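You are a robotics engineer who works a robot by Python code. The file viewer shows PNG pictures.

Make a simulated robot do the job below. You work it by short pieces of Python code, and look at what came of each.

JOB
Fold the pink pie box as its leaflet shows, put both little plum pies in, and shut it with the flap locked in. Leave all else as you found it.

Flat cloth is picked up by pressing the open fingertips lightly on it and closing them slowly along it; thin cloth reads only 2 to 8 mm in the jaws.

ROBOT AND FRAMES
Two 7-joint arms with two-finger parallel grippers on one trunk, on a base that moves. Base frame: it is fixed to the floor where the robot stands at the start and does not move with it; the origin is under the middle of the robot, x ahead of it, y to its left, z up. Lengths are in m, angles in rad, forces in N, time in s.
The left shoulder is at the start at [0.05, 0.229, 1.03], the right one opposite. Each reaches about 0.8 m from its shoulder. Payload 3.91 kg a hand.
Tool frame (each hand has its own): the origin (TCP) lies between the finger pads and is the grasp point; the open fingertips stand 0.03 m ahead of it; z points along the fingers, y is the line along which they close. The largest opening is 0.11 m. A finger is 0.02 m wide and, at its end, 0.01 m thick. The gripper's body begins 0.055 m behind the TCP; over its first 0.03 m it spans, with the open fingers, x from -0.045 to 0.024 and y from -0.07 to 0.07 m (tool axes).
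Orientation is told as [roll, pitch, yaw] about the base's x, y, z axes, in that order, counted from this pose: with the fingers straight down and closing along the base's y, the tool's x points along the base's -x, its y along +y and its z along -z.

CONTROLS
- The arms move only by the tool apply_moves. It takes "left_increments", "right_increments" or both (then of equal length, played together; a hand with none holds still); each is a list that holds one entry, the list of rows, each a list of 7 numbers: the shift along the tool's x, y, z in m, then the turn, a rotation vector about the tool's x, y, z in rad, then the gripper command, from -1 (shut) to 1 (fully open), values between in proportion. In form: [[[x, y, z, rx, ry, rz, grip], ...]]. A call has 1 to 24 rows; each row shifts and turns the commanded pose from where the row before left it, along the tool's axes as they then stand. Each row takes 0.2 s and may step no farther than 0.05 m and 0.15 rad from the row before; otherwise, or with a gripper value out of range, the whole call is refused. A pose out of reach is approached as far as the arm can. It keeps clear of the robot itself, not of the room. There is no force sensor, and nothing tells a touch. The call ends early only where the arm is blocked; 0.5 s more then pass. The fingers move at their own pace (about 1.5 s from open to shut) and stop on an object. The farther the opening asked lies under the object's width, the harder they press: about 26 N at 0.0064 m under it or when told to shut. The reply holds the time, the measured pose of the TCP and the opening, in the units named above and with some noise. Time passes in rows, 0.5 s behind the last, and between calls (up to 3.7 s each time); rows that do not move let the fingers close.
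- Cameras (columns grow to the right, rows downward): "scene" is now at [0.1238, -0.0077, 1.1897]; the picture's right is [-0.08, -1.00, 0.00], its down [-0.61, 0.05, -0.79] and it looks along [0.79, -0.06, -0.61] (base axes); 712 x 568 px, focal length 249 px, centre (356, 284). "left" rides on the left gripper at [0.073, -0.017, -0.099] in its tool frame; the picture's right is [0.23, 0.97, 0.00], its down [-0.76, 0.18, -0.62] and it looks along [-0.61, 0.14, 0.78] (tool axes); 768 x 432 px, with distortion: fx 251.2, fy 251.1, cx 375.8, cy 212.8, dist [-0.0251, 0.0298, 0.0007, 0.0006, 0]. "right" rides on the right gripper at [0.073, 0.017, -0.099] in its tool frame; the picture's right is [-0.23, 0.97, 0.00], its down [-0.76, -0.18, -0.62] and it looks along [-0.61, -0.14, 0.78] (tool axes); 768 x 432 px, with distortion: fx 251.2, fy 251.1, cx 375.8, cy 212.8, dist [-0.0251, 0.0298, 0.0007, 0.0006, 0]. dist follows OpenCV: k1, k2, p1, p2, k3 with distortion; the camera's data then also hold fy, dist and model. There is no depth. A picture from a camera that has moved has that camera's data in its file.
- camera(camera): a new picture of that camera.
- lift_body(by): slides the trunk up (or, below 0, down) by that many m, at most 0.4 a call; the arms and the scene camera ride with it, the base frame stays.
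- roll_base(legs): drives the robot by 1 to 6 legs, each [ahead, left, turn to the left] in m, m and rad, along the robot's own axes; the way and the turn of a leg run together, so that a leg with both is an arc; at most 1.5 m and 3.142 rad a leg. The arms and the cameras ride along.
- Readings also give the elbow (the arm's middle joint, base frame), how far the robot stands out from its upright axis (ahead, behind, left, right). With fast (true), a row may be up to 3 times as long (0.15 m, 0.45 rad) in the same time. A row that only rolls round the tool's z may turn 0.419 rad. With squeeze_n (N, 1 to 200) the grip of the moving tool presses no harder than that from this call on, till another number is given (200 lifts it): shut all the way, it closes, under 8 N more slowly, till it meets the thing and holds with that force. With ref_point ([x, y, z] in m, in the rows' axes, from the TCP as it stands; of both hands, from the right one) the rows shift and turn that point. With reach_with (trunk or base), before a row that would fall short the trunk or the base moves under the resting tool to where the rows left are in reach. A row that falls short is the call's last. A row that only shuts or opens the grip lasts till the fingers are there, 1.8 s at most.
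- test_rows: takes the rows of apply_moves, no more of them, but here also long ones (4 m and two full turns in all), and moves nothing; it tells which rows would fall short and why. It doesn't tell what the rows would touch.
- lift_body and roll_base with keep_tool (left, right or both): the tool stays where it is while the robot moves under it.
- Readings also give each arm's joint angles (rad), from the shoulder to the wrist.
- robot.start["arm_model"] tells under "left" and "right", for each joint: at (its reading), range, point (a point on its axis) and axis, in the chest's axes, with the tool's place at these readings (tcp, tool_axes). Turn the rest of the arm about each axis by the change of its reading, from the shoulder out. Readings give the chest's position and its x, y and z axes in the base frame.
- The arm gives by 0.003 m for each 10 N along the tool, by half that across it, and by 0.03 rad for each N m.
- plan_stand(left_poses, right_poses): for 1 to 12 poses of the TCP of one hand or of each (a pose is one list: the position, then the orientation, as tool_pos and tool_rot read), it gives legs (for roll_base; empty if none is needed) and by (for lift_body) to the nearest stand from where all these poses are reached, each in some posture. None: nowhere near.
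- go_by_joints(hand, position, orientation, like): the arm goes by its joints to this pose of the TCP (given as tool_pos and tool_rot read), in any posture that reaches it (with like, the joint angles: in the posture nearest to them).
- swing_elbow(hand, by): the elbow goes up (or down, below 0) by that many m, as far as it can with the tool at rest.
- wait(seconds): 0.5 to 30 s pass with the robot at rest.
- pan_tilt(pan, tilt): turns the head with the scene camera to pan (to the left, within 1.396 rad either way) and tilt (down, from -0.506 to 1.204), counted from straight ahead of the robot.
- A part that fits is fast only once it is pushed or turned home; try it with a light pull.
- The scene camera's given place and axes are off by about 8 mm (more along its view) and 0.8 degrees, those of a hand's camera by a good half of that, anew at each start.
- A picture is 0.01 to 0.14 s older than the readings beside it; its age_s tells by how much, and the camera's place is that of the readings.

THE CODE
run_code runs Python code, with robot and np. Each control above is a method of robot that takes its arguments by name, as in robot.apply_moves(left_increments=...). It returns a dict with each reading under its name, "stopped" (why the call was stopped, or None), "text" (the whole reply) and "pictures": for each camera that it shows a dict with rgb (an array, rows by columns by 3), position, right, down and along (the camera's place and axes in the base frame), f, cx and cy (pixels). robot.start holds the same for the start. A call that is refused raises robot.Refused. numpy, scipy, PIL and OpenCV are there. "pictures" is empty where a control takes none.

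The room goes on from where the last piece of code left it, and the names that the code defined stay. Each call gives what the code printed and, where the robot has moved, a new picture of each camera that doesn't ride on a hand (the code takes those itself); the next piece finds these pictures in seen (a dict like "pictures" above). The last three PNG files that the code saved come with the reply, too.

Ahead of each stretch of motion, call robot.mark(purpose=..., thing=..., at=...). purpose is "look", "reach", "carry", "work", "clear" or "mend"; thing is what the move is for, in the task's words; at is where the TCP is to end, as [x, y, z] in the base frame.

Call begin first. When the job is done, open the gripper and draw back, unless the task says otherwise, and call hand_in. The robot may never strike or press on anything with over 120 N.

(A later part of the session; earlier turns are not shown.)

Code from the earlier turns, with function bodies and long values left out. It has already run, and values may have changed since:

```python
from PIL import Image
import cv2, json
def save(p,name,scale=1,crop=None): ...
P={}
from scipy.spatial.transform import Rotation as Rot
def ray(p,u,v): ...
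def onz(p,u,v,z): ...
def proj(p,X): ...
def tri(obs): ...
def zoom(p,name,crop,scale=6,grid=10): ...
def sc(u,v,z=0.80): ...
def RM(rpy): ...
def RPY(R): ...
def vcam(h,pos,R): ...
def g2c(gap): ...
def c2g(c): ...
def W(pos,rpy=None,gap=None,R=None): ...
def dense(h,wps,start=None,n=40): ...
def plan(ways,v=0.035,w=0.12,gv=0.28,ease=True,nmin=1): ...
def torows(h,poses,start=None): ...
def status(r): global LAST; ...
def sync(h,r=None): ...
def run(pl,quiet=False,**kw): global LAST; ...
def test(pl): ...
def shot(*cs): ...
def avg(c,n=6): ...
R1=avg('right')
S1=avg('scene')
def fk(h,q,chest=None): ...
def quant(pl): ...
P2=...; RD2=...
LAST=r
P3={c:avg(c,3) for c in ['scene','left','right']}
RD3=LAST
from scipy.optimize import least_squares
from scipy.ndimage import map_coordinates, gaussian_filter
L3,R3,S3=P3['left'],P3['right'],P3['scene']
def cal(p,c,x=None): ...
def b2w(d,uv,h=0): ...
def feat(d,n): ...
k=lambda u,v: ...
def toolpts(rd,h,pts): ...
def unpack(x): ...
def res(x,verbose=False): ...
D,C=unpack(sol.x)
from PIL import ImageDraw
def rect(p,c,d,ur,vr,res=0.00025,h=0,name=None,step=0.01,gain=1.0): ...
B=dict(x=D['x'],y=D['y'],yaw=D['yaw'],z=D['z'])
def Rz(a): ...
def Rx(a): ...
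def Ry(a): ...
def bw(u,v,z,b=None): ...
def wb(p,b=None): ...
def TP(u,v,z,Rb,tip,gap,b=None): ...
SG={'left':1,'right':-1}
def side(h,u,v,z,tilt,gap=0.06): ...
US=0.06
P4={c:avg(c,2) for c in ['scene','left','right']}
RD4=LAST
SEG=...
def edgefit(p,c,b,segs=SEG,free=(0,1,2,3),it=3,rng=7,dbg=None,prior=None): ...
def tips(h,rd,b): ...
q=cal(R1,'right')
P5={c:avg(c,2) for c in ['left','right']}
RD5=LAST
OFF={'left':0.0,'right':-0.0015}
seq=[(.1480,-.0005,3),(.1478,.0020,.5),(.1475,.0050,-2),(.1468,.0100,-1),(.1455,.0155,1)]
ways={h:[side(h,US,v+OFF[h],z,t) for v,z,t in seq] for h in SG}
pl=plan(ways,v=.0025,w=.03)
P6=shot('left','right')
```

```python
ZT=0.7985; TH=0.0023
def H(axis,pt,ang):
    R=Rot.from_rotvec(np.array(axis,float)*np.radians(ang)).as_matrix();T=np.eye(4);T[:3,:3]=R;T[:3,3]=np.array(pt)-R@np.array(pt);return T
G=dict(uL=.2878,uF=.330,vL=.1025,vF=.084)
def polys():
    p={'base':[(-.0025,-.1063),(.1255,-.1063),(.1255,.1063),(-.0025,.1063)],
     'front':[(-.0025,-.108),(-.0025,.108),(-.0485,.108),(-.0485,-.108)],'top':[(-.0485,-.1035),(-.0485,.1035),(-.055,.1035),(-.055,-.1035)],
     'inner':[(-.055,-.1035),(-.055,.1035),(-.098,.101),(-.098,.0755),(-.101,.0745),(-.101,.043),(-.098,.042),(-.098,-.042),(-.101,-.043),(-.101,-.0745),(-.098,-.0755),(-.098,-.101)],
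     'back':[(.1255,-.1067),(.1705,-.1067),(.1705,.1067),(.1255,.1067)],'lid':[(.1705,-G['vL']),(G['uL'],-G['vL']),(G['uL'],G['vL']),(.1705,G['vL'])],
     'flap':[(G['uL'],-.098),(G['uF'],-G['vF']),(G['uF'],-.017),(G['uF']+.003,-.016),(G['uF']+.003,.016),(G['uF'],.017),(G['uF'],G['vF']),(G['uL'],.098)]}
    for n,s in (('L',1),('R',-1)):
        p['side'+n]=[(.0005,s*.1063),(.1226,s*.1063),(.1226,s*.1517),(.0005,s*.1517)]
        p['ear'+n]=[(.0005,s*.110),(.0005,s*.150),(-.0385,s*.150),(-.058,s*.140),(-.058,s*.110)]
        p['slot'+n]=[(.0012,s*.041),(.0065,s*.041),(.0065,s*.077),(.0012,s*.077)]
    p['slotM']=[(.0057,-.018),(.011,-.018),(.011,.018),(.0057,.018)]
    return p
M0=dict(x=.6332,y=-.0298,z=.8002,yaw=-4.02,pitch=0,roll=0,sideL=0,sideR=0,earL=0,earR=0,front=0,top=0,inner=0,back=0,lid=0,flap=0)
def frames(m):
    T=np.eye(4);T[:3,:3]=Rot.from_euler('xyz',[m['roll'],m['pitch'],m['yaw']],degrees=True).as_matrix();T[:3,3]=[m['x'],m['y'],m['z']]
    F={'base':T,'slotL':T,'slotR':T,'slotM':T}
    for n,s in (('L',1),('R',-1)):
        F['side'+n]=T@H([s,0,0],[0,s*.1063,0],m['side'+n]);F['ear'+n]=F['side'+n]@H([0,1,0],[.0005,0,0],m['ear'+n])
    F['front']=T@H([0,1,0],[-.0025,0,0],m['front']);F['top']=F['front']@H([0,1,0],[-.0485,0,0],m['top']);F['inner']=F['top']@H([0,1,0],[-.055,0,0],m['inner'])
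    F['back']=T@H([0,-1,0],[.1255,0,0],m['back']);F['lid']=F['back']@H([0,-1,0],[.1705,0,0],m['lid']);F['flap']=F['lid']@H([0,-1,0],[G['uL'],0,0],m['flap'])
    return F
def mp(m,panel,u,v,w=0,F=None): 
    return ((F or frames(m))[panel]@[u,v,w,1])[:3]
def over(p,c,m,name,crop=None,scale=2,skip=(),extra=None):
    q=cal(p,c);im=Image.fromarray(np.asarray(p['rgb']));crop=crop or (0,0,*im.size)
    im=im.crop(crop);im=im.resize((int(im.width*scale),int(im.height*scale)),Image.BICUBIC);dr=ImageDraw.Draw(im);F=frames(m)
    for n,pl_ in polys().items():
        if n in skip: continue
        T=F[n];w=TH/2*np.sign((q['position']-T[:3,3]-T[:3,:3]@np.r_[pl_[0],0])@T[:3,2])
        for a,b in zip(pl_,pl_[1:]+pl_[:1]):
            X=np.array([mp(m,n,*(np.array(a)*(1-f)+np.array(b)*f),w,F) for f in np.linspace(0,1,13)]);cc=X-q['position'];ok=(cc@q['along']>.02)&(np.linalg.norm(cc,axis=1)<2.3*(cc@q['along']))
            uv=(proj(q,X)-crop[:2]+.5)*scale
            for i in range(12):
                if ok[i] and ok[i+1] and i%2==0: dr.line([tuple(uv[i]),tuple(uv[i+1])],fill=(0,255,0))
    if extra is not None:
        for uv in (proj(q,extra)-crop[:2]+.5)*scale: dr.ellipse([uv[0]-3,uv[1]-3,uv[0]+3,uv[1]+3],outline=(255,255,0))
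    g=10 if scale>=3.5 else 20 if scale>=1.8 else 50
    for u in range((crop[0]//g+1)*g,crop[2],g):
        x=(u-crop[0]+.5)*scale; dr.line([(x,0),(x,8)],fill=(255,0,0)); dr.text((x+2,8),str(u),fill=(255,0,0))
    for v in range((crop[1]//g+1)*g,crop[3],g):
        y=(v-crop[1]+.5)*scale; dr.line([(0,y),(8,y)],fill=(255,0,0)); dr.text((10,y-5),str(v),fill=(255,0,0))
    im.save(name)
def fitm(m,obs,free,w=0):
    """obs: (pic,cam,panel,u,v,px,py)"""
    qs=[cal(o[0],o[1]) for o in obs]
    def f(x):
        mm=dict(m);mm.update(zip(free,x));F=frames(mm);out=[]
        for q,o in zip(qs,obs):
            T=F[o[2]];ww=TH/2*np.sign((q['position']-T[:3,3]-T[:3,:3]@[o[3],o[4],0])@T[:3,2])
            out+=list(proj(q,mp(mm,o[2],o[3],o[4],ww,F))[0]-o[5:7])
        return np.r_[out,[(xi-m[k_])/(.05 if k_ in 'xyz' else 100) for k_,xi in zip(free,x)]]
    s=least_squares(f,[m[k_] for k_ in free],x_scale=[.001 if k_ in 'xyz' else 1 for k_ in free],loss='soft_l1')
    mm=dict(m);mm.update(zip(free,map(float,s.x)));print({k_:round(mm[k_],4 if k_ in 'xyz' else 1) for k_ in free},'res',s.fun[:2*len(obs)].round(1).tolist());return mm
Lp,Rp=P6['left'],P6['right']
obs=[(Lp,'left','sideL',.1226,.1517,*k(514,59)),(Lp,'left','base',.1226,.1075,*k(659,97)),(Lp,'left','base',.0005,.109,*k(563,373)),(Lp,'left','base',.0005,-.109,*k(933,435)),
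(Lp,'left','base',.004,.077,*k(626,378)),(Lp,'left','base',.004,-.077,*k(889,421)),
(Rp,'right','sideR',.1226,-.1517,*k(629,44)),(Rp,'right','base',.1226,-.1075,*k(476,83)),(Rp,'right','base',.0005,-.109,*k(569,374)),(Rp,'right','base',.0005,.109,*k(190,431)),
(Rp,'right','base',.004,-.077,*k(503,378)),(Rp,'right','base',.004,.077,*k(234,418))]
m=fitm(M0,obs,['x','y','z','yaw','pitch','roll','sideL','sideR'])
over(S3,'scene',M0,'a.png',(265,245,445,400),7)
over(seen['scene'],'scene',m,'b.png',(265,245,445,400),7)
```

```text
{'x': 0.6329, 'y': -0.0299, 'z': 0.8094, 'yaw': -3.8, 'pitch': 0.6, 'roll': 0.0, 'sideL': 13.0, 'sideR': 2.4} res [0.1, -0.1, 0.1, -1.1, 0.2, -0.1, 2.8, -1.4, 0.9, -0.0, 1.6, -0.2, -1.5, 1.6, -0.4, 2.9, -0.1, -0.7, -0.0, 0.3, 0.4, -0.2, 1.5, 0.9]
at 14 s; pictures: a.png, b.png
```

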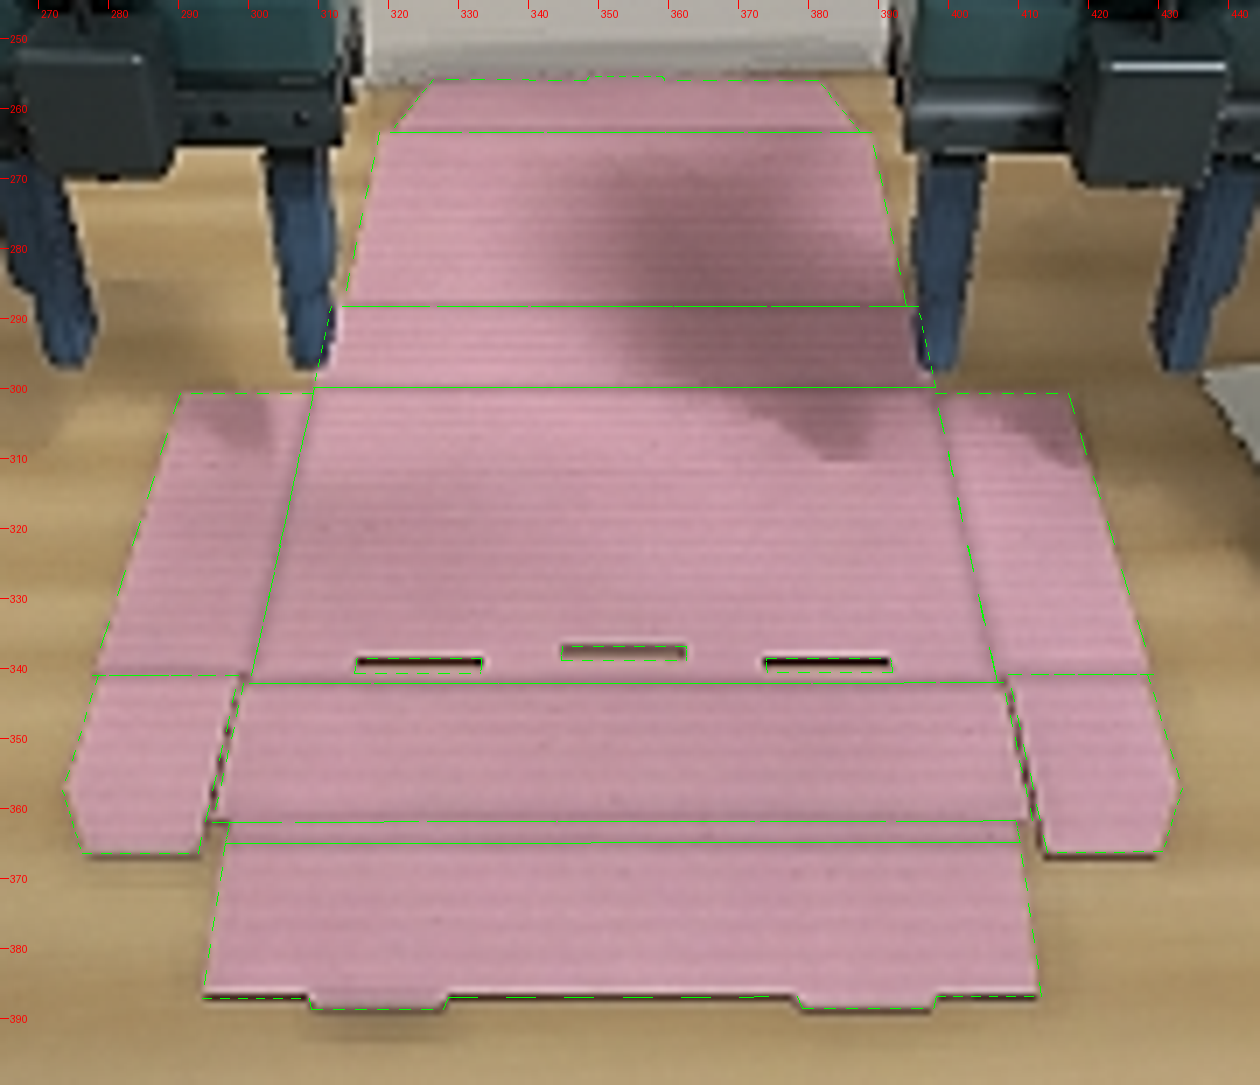

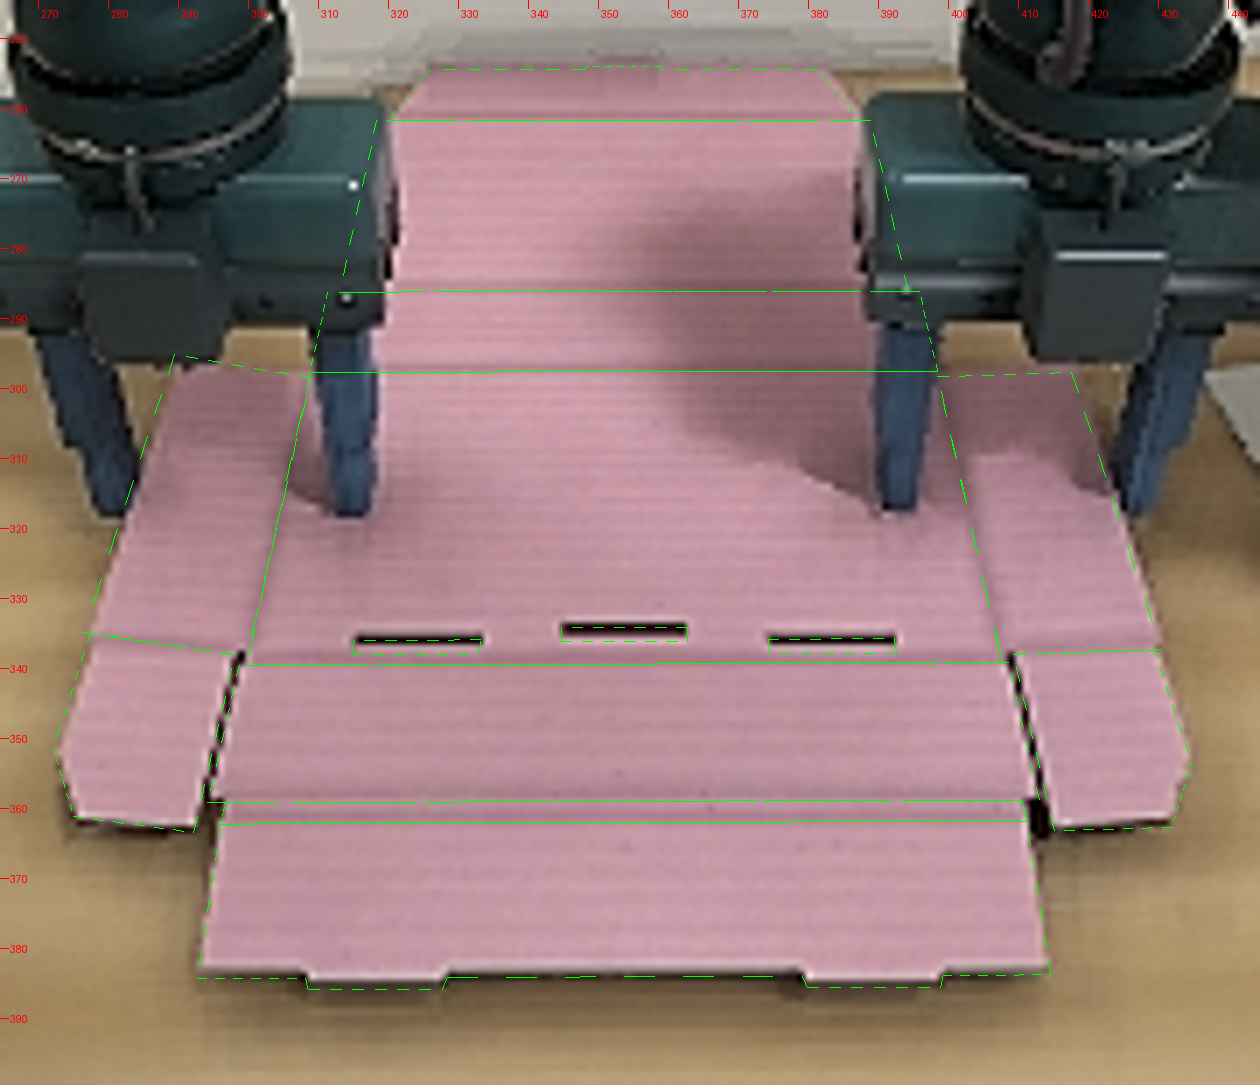

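```python
seq=[(.1425,.0165,1),(.1390,.0210,2),(.1340,.0280,5),(.1260,.0330,9)]
ways={h:[side(h,US,v+OFF[h]*.5,z,t) for v,z,t in seq] for h in SG}
pl=plan(ways,v=.004,w=.04)
print(len(pl['left']))
run(pl)
P7=shot()
save(P['left'],'l.png',1.5);save(P['right'],'r.png',1.5)
m=dict(M0,sideL=60,sideR=60)
over(P['scene'],'scene',m,'b.png',(255,245,455,400),6)
```

```text
8
left pos [0.7024 0.0668 0.8671] rot [0.154, -0.003, 3.069] gap 0.0604 err mm [1.9 0.4 1.3] rot err [ 0.003  0.003 -0.002] 
   q [1.517, 0.408, -1.419, 1.396, 1.595, -1.569, -2.225] elbow [0.5224, 0.3345, 1.0221]
right pos [ 0.6874 -0.1341  0.8673] rot [-0.152, 0.001, 3.074] gap 0.0599 err mm [1.  0.4 1.5] rot err [-0.005 -0.001  0.003] 
   q [1.396, 0.585, -1.251, 1.552, -1.641, 1.662, 1.005] elbow [0.492, -0.3856, 0.9917]
chest [0.1778, -0.0005, 1.0344] base [0.1802, -0.0022, -0.001] stopped None t 16.7
at 17 s; pictures: scene, l.png, r.png, b.png
```

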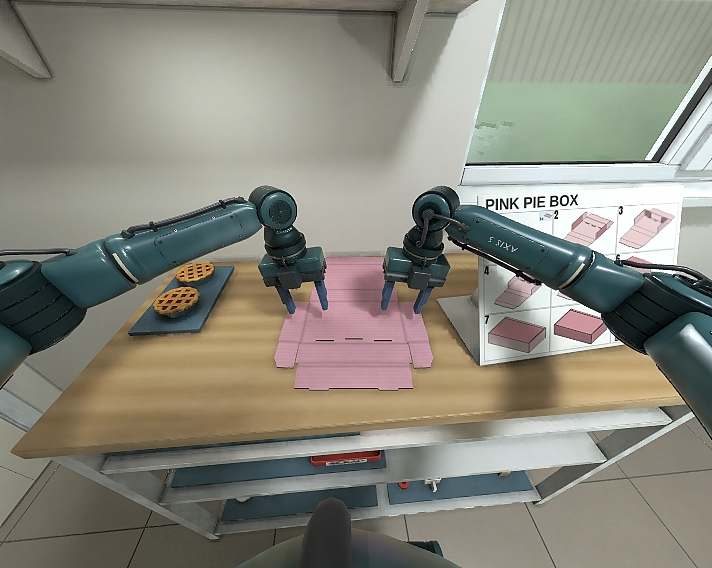

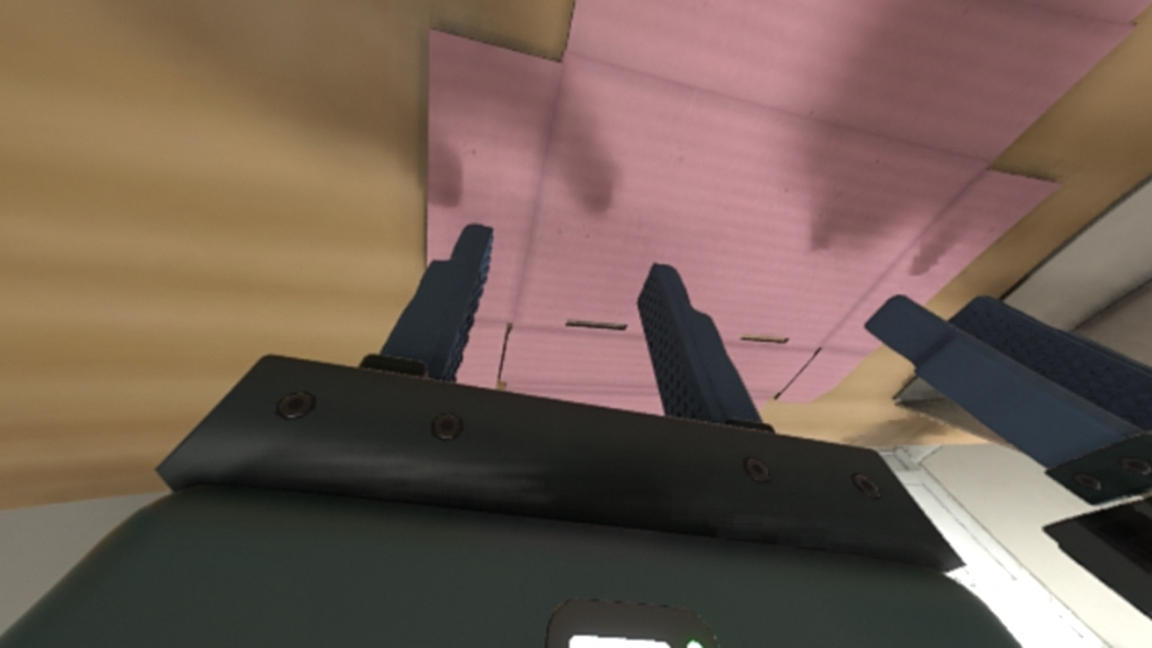

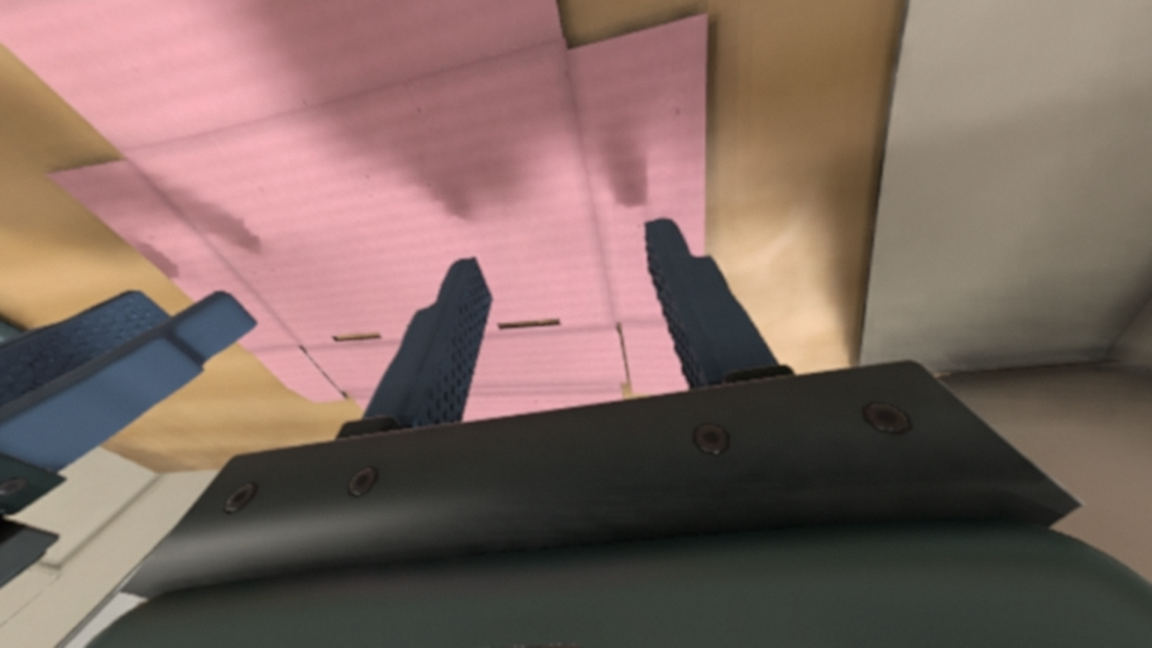

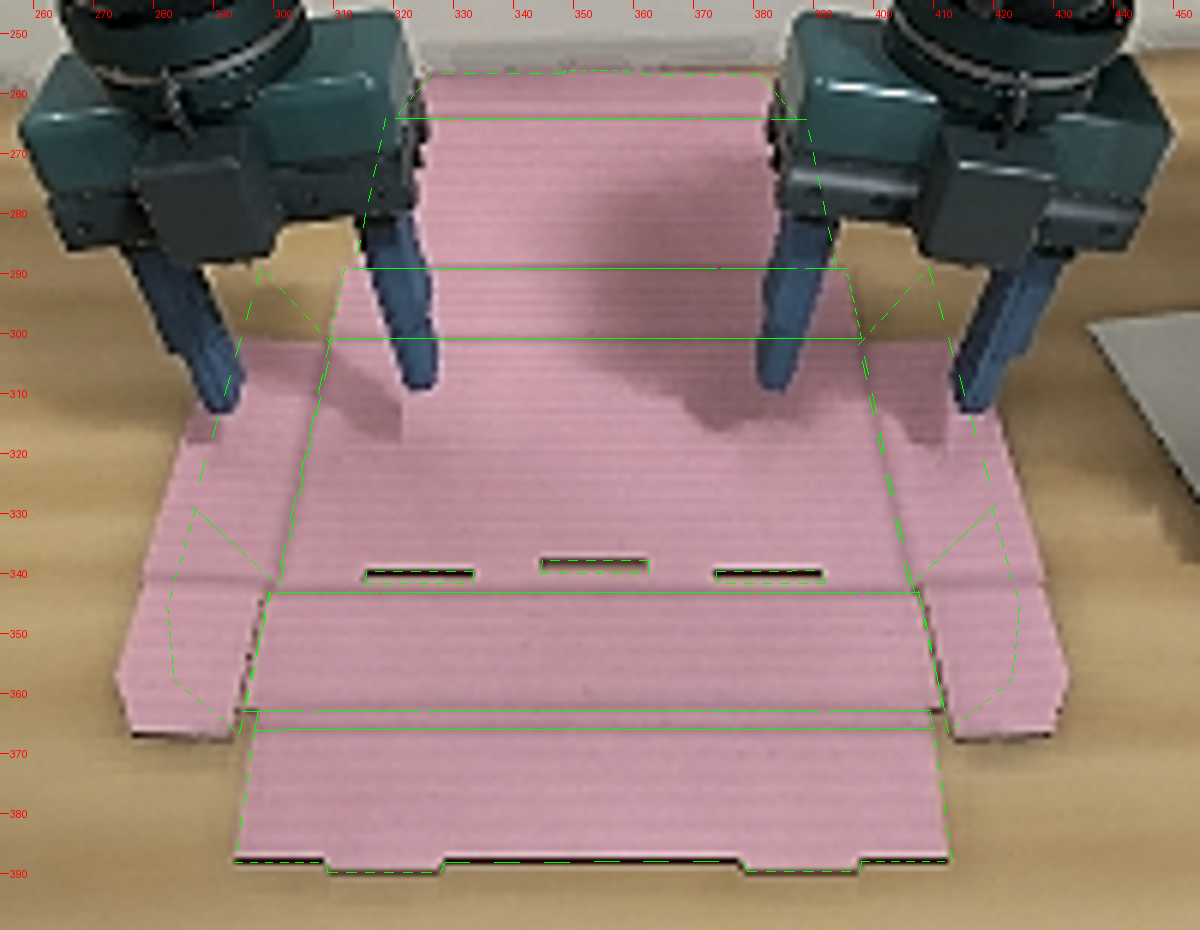

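```python
P7={c:avg(c,3) for c in ['scene','left','right']}
def medge(m,pics,edges,free,it=3,rng=6,verbose=True,dv=True):
    """edges: (panel,type,a,b,n) in flat coords; pics: list of (pic,cam)"""
    pre=[]
    for p,c in pics:
        rgb=np.asarray(p['rgb']).astype(float)
        pink=(rgb[...,0]-rgb[...,1]>12)&(rgb[...,2]>rgb[...,1]-12)&(rgb[...,0]>55)
        dark=cv2.dilate((cv2.erode(((rgb[...,0]<rgb[...,2]+4)).astype(np.uint8),np.ones((4,4)))),np.ones((9,9) if c!='scene' else (4,4)))>0
        pre.append((cal(p,c),gaussian_filter(rgb[...,2],.6),pink,dark))
    m=dict(m);offs=np.zeros((len(pics),3))
    for i in range(it):
        F=frames(m);M=[]
        for ip,(q,Bc,pink,dark) in enumerate(pre):
            Hh,Wd=Bc.shape;rr=rng if pics[ip][1]!='scene' else max(2,rng/2)
            for pn,t,a,bb,n in edges:
                a,bb,n=map(np.array,(a,bb,n));N=max(3,int(np.linalg.norm(bb-a)/.004));T=F[pn];w=TH/2*np.sign((q['position']-T[:3,3]-T[:3,:3]@np.r_[a,0])@T[:3,2])
                for f in np.linspace(0,1,N):
                    uv=a+(bb-a)*f;X=np.array([mp(m,pn,*z,w,F) for z in [uv,uv+n*.001,uv+(bb-a)/np.linalg.norm(bb-a)*.001]])+offs[ip];cc=X[0]-q['position']
                    if cc@q['along']<.03 or np.linalg.norm(cc)/(cc@q['along'])>2.1: continue
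                    P_=proj(q,X);tg=P_[2]-P_[0];nn=np.array([tg[1],-tg[0]]);nn/=np.linalg.norm(nn);nn*=np.sign(nn@(P_[1]-P_[0]))
                    if not(8<P_[0,0]<Wd-9 and 8<P_[0,1]<Hh-9) or dark[int(P_[0,1]),int(P_[0,0])]: continue
                    ss=np.arange(-rr,rr+.01,.1);pts=P_[0]+ss[:,None]*nn;val=gaussian_filter(map_coordinates(Bc,pts.T[::-1],order=1),4,mode='nearest')
                    j=np.argmin(np.gradient(val)) if t=='e' else np.argmin(val-gaussian_filter(val,30,mode='nearest'))
                    if j<4 or j>len(ss)-5: continue
                    ins=(pts[j]-2.5*nn).round().astype(int)
                    if pink[np.clip(ins[1],0,Hh-1),np.clip(ins[0],0,Wd-1)]: M.append((ip,pn,np.r_[uv,w,1],pts[j],nn))
        IP=np.array([x[0] for x in M]);PT=np.array([x[3] for x in M]);NN=np.array([x[4] for x in M]);nf=len(free)
        def f(y):
            mm=dict(m);mm.update(zip(free,y[:nf]));F=frames(mm);X=np.array([(F[x[1]]@x[2])[:3] for x in M]);o=y[nf:].reshape(-1,3);out=np.zeros(len(M))
            for ip in range(len(pre)):
                s_=IP==ip
                if s_.any(): out[s_]=((proj(pre[ip][0],X[s_]+o[ip])-PT[s_])*NN[s_]).sum(1)
            return np.r_[out,o.ravel()/.0012,[(yi-m[k_])/(.03 if k_ in 'xyz' else 40) for k_,yi in zip(free,y)]]
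        s=least_squares(f,np.r_[[m[k_] for k_ in free],offs.ravel()],loss='cauchy',f_scale=.7,x_scale=[.001 if k_ in 'xyz' else 1 for k_ in free]+[.001]*offs.size)
        m.update(zip(free,map(float,s.x[:nf])));offs=s.x[nf:].reshape(-1,3);rng=max(3,rng*.6)
    if verbose: print({k_:round(m[k_],4 if k_ in 'xyz' else 1) for k_ in free},'n',len(M),'med',np.median(abs(s.fun[:len(M)])).round(2),'offs',(offs*1000).round(1).tolist())
    return m
EB=[('base','c',(.1255,-.1),(.1255,.1),(1,0)),('base','c',(-.0025,-.1),(-.0025,.1),(1,0))]
EBACK=[('back','c',(.1705,-.1),(.1705,.1),(1,0))]+[('back','e',(.127,s*.1067),(.168,s*.1067),(0,s)) for s in(1,-1)]+[('lid','e',(.175,s*.1025),(.283,s*.1025),(0,s)) for s in(1,-1)]
EF=[('inner','e',(-.098,-.038),(-.098,.038),(-1,0))]+[('inner','e',(-.058,s*.1033),(-.096,s*.101),(0,s)) for s in(1,-1)]
ECR=[('base','c',(.004,s*.1063),(.12,s*.1063),(0,s)) for s in(1,-1)]
ES=[];EE=[]
for n,s in (('L',1),('R',-1)):
    ES+=[('side'+n,'e',(.004,s*.1517),(.12,s*.1517),(0,s)),('side'+n,'e',(.1226,s*.110),(.1226,s*.149),(1,0))]
    EE+=[('ear'+n,'e',(-.036,s*.150),(-.003,s*.150),(0,s)),('ear'+n,'e',(-.058,s*.113),(-.058,s*.137),(-1,0))]
pics=lambda PP:[(PP[c],c) for c in PP]
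medge(M0,pics(P3),EB+EBACK+EF+ECR+ES+EE,['x','y','z','yaw','sideL','sideR'])
m7=medge(M0,pics(P7),EB+EBACK+EF+ECR+ES+EE,['x','y','z','yaw','sideL','sideR'])
medge(m,pics(P6),EB+ECR+ES,['x','y','z','yaw','pitch','roll','sideL','sideR']) if False else None
m6=medge(dict(M0,z=.8095,sideL=8,sideR=6),pics(P6),EB+ECR+ES,['x','y','z','yaw','pitch','roll','sideL','sideR'])
zoom(P6['left'],'a.png',(290,130,370,210),10);zoom(P6['right'],'b.png',(400,130,480,210),10)
```

```text
{'x': 0.6338, 'y': -0.0297, 'z': 0.7997, 'yaw': -4.0, 'sideL': -0.1, 'sideR': 0.1} n 934 med 0.2 offs [[0.8, 0.0, -0.7], [-0.5, -0.7, -0.0], [-0.1, 1.2, 0.9]]
{'x': 0.6326, 'y': -0.0295, 'z': 0.801, 'yaw': -3.9, 'sideL': 3.7, 'sideR': 3.5} n 743 med 0.2 offs [[2.1, 0.0, -1.5], [-0.5, -0.4, 0.3], [0.1, 2.0, 0.1]]
{'x': 0.6341, 'y': -0.0299, 'z': 0.8096, 'yaw': -4.0, 'pitch': 0.9, 'roll': -0.2, 'sideL': 4.9, 'sideR': 4.6} n 436 med 0.25 offs [[6.4, -0.3, -12.9], [-1.7, 0.4, -0.5], [0.2, -0.1, 0.8]]
at 17 s; pictures: a.png, b.png
```

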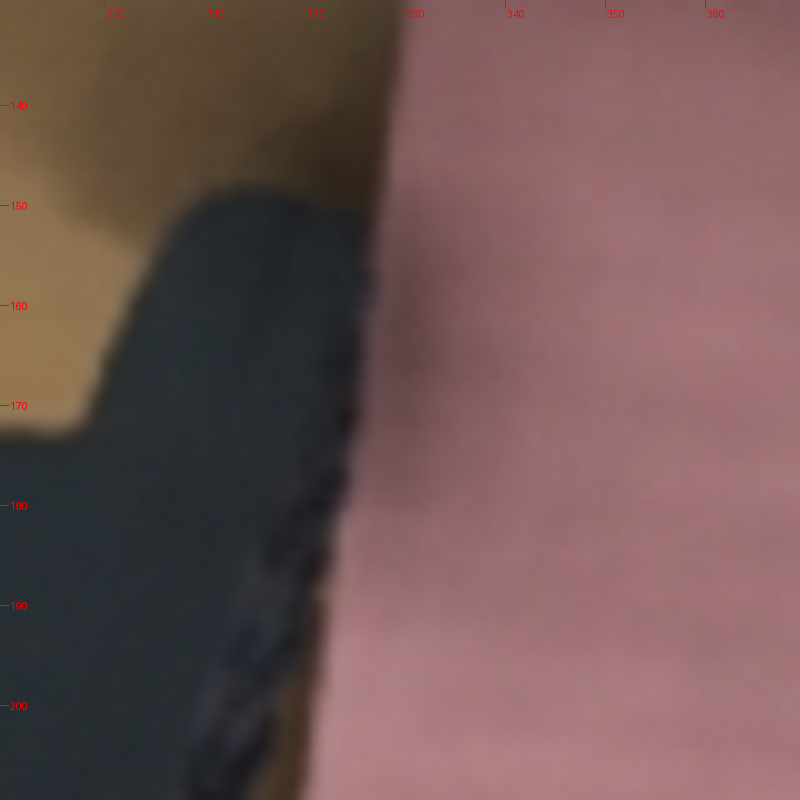

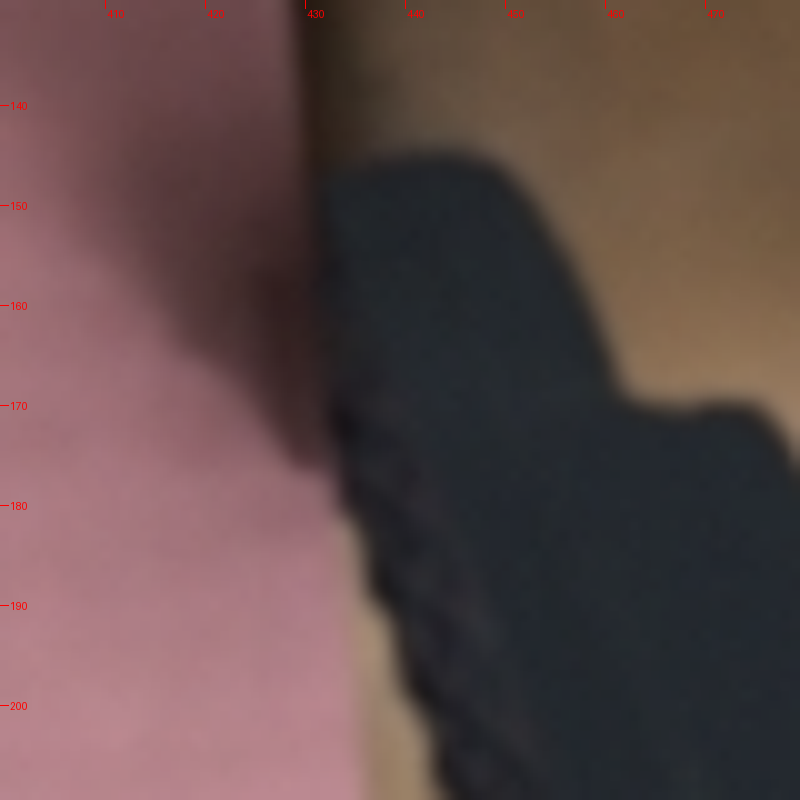

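```python
OFF={'left':0.0005,'right':-0.0015}
seq1=[(.150,.026,5),(.159,.010,3.5),(.157,.0025,3)]
seq2=[(.1530,.0005,3),(.1475,.0010,3),(.1470,.0063,-2.5),(.1460,.0118,-8),(.1430,.0133,0),(.1400,.0160,8)]
mk=lambda seq:{h:[side(h,US,v+OFF[h],z,t) for v,z,t in seq] for h in SG}
pl=plan(mk(seq1+seq2),v=[.02,.012,.006,.004,.004,.004,.004,.004,.004],w=.075)
r=test(pl)
if 'short' not in r['text']:
    robot.mark(purpose='mend',thing='side walls of the pink pie box',at=list(pl['left'][-1][0]))
    run(pl)
    P8=shot()
    save(P['left'],'l.png',1.5);save(P['right'],'r.png',1.5)
    over(P['scene'],'scene',dict(m7,sideL=30,sideR=30),'b.png',(255,245,455,400),6)
```

```text
14 rows; every row is in reach
left pos [0.7039 0.0868 0.8492] rot [0.116, 0.002, 3.08] gap 0.0625 err mm [2.5 6.5 0.8] rot err [ 0.023 -0.004  0.009] 
   q [1.508, 0.443, -1.449, 1.41, 1.571, -1.562, -2.239] elbow [0.5166, 0.3422, 1.0147]
right pos [ 0.6875 -0.1529  0.8499] rot [-0.122, -0.003, 3.067] gap 0.0623 err mm [ 2.  -5.8  1.5] rot err [-0.017  0.004 -0.004] 
   q [1.374, 0.618, -1.264, 1.562, -1.667, 1.662, 0.983] elbow [0.4874, -0.3931, 0.9849]
chest [0.1773, 0.0001, 1.0299] base [0.1802, -0.0022, -0.001] stopped None t 20.1
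at 20 s; pictures: scene, l.png, r.png, b.png
```

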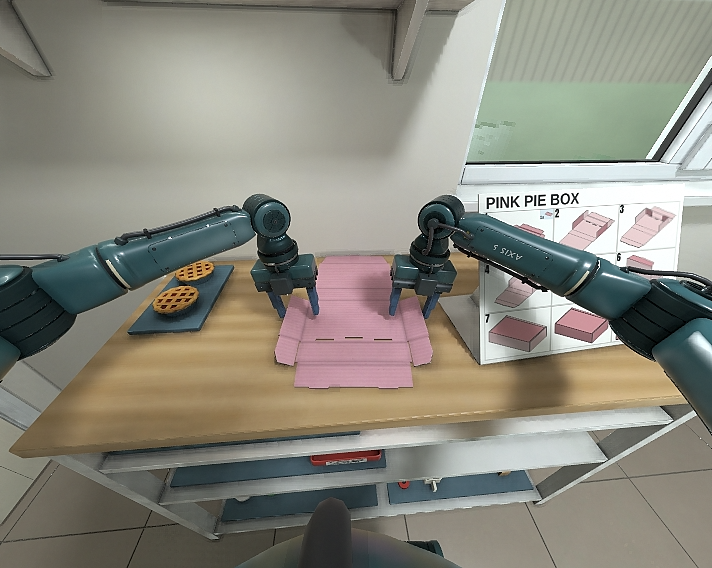

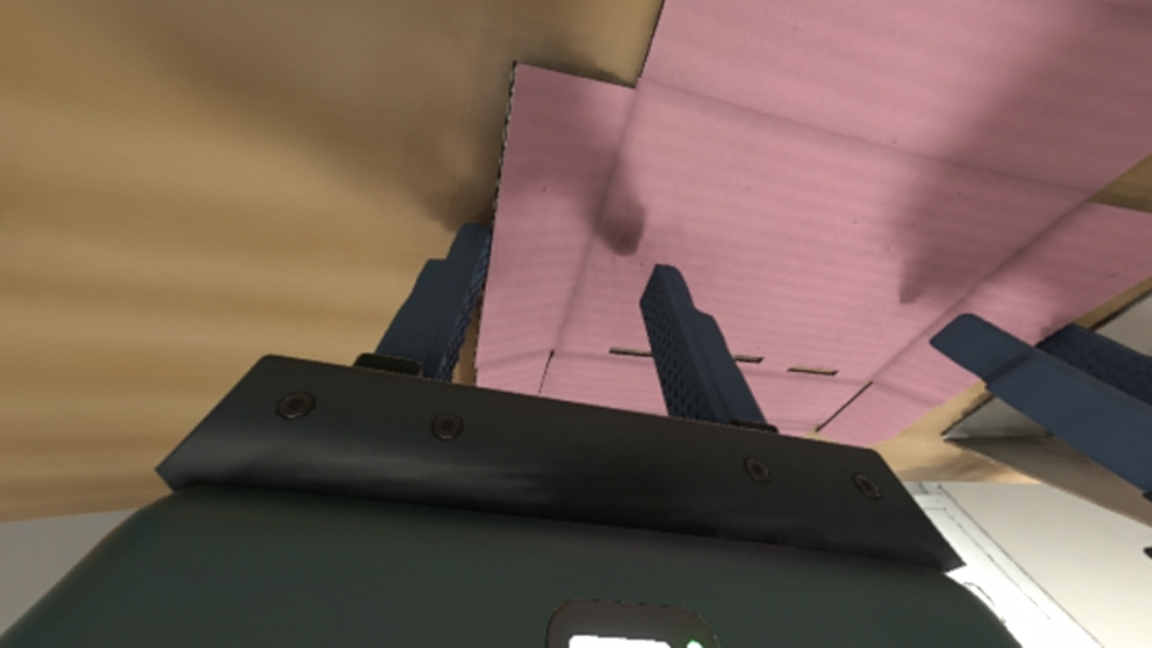

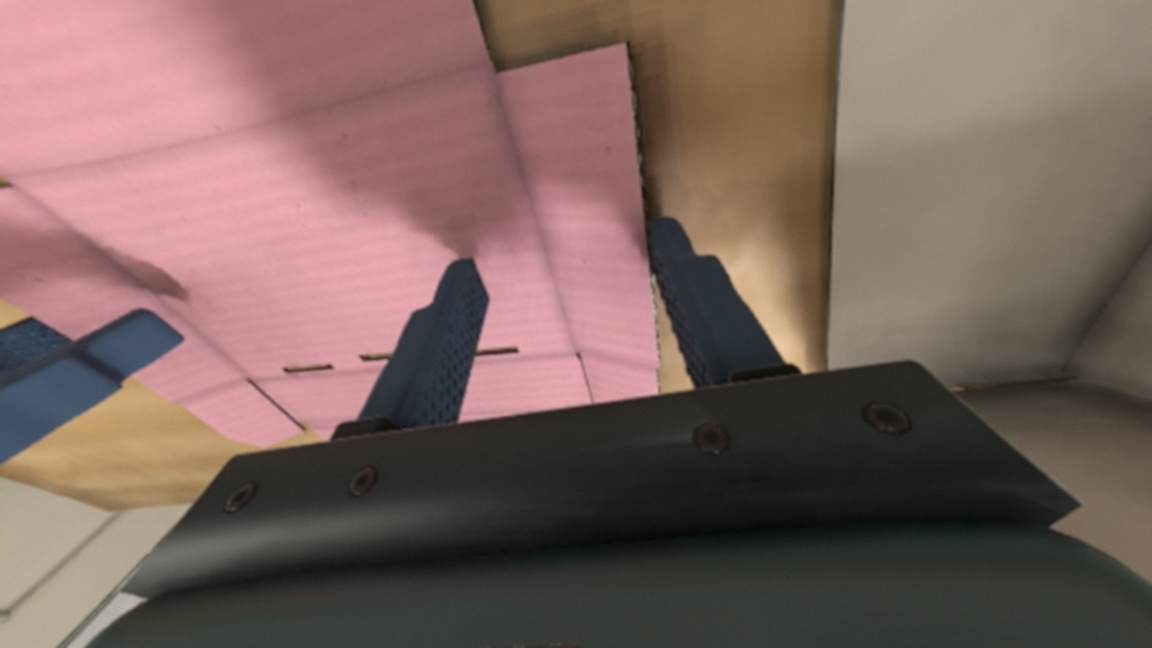

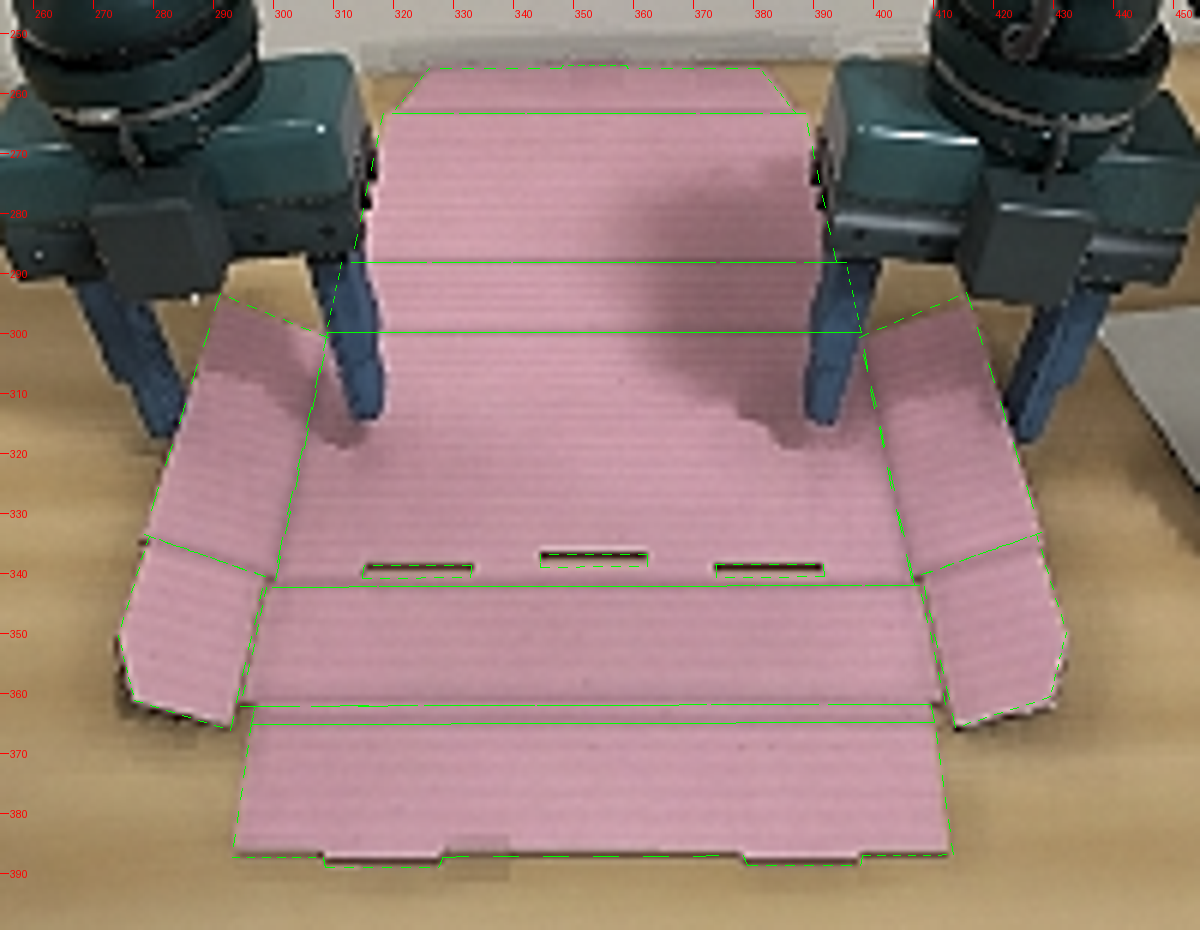

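```python
m8=medge(dict(m7,sideL=27,sideR=27),pics(P8),EB+EBACK+EF+ECR+ES+EE,['x','y','z','yaw','sideL','sideR'])
def tipb(h,m=None,rd=None):
    rd=rd or LAST;g=rd[h+'_finger_gap'];X=toolpts(rd,h,[[0,-g/2,.03],[0,g/2,.03]]);T=frames(m)['base']
    return ((X-T[:3,3])@T[:3,:3]*1000).round(1).tolist()
for h,n,s in(('left','L',1),('right','R',-1)):
    T=frames(m8)['base'];print(h,tipb(h,m8),((mp(m8,'side'+n,.06,s*.1517,-TH/2)-T[:3,3])@T[:3,:3]*1000).round(1))
```

```text
{'x': 0.6346, 'y': -0.0297, 'z': 0.8013, 'yaw': -4.0, 'sideL': 23.5, 'sideR': 22.3} n 727 med 0.2 offs [[0.1, 0.0, -1.6], [-0.6, -0.7, -0.0], [0.3, 1.1, 0.5]]
left [[60.8, 148.6, 14.5], [61.3, 86.5, 21.7]] [ 60.  148.4  17.1]
right [[61.5, -84.7, 22.6], [61.2, -146.5, 15.0]] [  60.  -148.7   16.2]
at 20 s; pictures: none, as the robot has not moved
```

```python
seq=[(.1385,.0195,10),(.1355,.0230,12),(.1295,.0270,14),(.1190,.0295,16)]
pl=plan(mk(seq),v=.004,w=.04)
robot.mark(purpose='work',thing='side walls of the pink pie box',at=list(pl['left'][-1][0]))
run(pl)
P9=shot()
save(P['left'],'l.png',1.5);save(P['right'],'r.png',1.5)
over(P['scene'],'scene',dict(m8,sideL=62,sideR=62),'b.png',(255,245,455,400),6)
```

```text
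left pos [0.7006 0.0655 0.8672] rot [0.267, 0.001, 3.075] gap 0.0604 err mm [0.3 1.2 2.1] rot err [ 0.012 -0.002  0.004] 
   q [1.482, 0.456, -1.372, 1.419, 1.634, -1.506, -2.248] elbow [0.5178, 0.3451, 1.0079]
right pos [ 0.6886 -0.1333  0.8652] rot [-0.269, 0.003, 3.07] gap 0.0609 err mm [ 2.  -2.2  0.1] rot err [-0.01  -0.002 -0.001] 
   q [1.353, 0.625, -1.196, 1.569, -1.6, 1.592, 0.976] elbow [0.4841, -0.398, 0.9817]
chest [0.1773, 0.0002, 1.0299] base [0.1802, -0.0022, -0.001] stopped None t 22.1
at 22 s; pictures: scene, l.png, r.png, b.png
```

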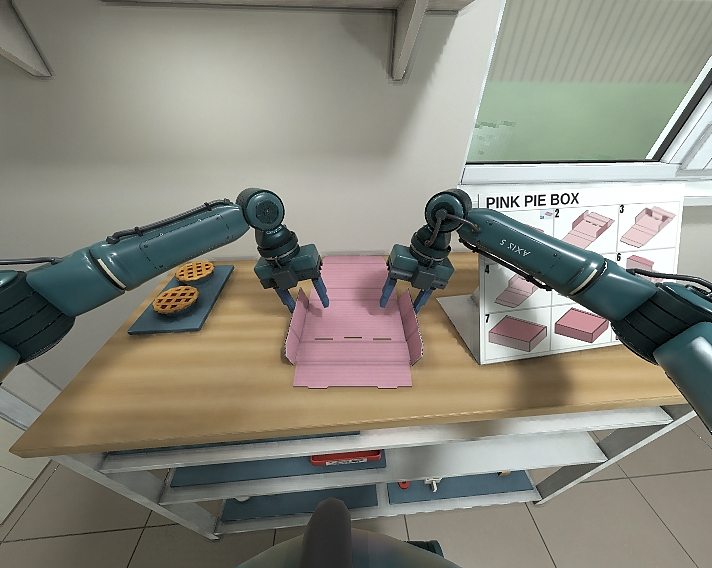

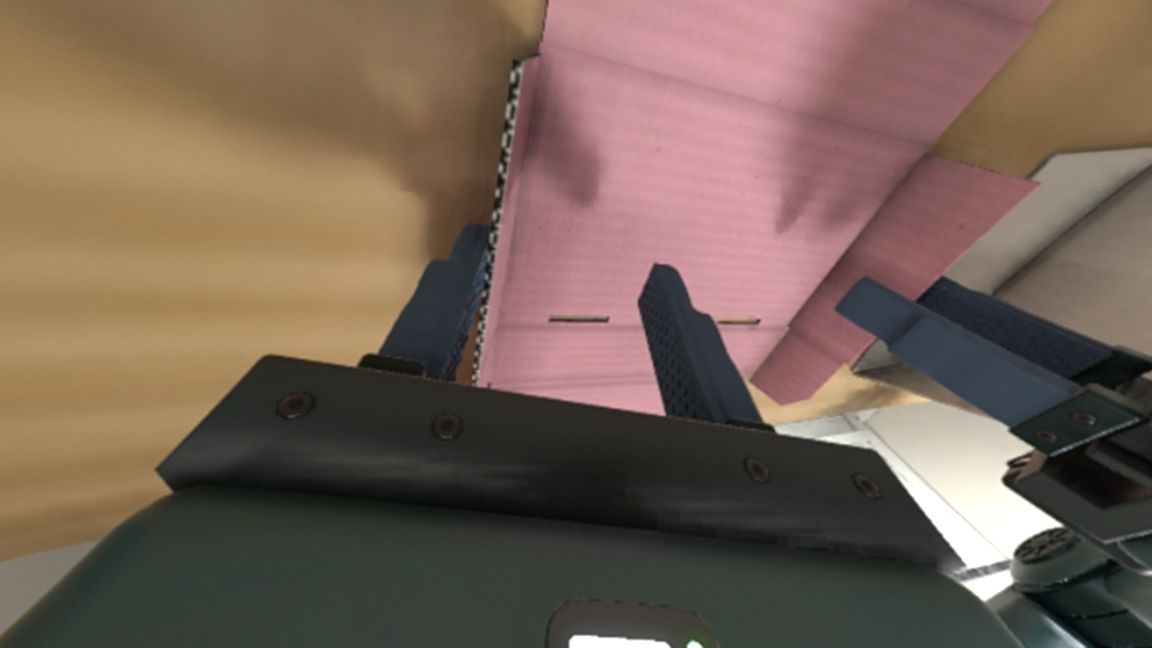

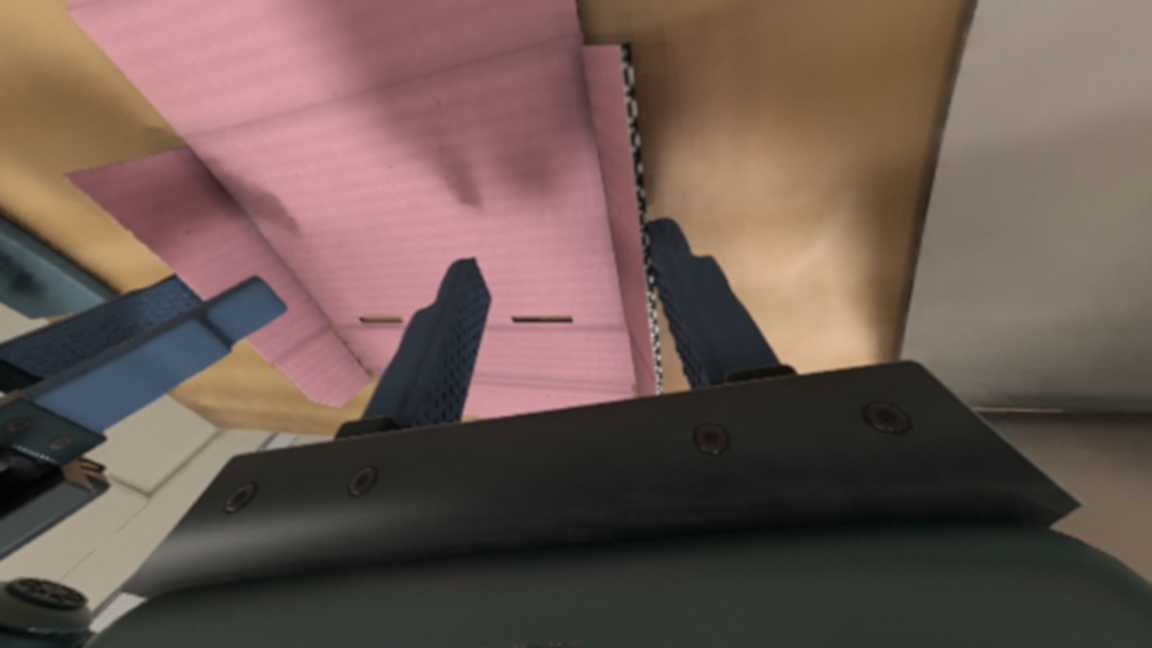

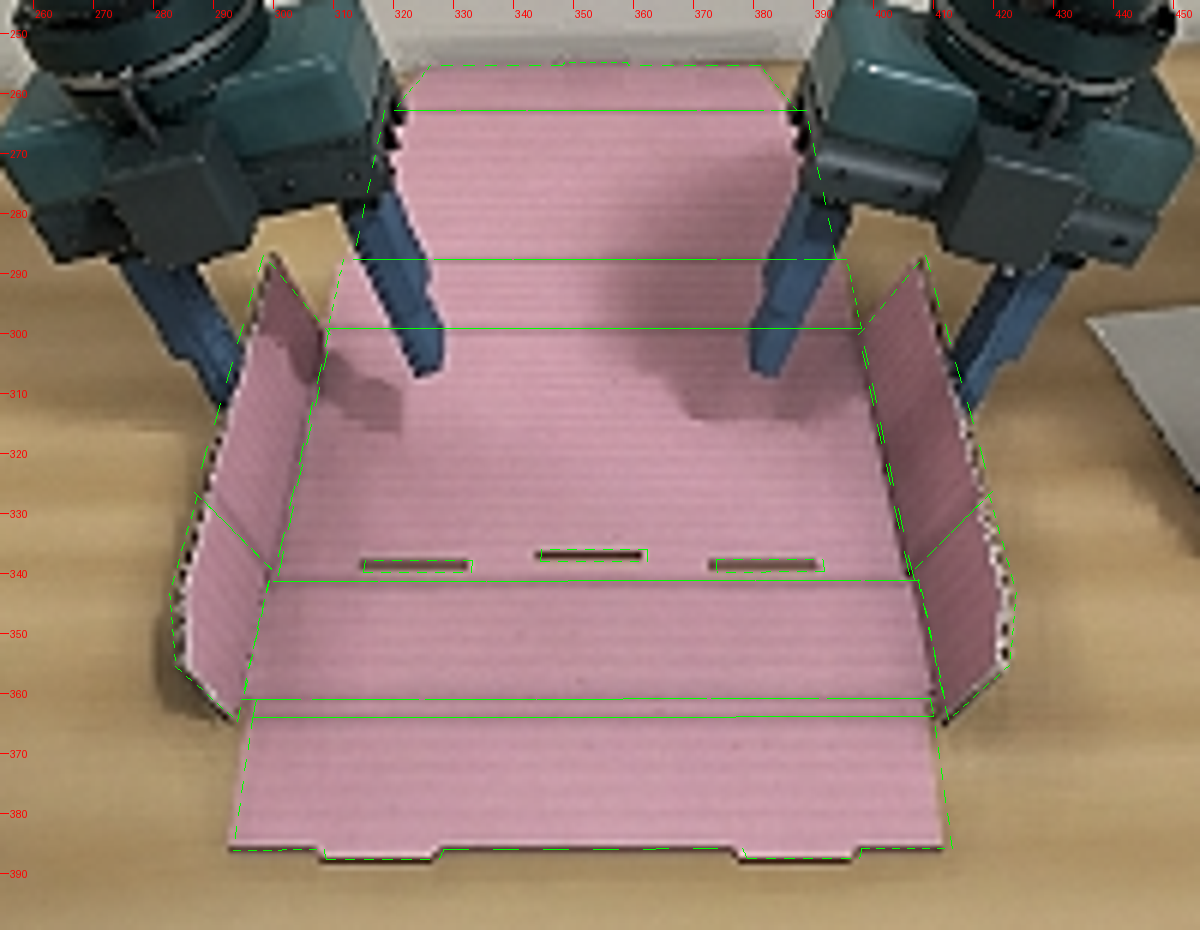

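```python
OFF={'left':0.0015,'right':-0.002}
pl=plan(mk([(.107,.0305,17),(.093,.0305,18)]),v=.008,w=.04)
run(pl)
P10=shot()
over(P['scene'],'scene',dict(m8,sideL=112,sideR=112),'a.png',(255,245,455,400),6)
pl=plan(mk([(.116,.0305,10)]),v=.012,w=.06)
run(pl)
P11=shot()
save(P['left'],'l.png',1.5)
over(P['scene'],'scene',dict(m8,sideL=90,sideR=90),'b.png',(255,245,455,400),6)
```

```text
left pos [0.6992 0.0433 0.8669] rot [0.304, 0.003, 3.07] gap 0.0605 err mm [0.5 2.6 0.1] rot err [ 0.01  -0.004 -0.001] 
   q [1.471, 0.415, -1.367, 1.405, 1.639, -1.477, -2.232] elbow [0.5196, 0.3334, 1.0087]
right pos [ 0.6898 -0.1082  0.8673] rot [-0.304, 0.004, 3.07] gap 0.0611 err mm [ 1.4 -2.2  0.5] rot err [-0.01  -0.003 -0.001] 
   q [1.346, 0.579, -1.194, 1.557, -1.604, 1.56, 1.004] elbow [0.4893, -0.3853, 0.9797]
chest [0.1776, -0.0005, 1.0326] base [0.1802, -0.0022, -0.001] stopped None t 23.4
left pos [0.699  0.0585 0.8633] rot [0.174, 0.004, 3.074] gap 0.06 err mm [-0.9 -0.  -0.5] rot err [ 0.    -0.004  0.003] 
   q [1.506, 0.401, -1.414, 1.405, 1.592, -1.55, -2.21] elbow [0.5212, 0.3297, 1.0173]
right pos [ 0.6886 -0.1253  0.8651] rot [-0.174, 0.001, 3.071] gap 0.0603 err mm [ 1.5 -1.5  1.3] rot err [-0.001 -0.001 -0.   ] 
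   q [1.388, 0.571, -1.243, 1.55, -1.642, 1.644, 1.016] elbow [0.4933, -0.3812, 0.9879]
chest [0.1777, -0.0004, 1.0326] base [0.1802, -0.0022, -0.001] stopped None t 24.6
at 25 s; pictures: scene, a.png, l.png, b.png
```

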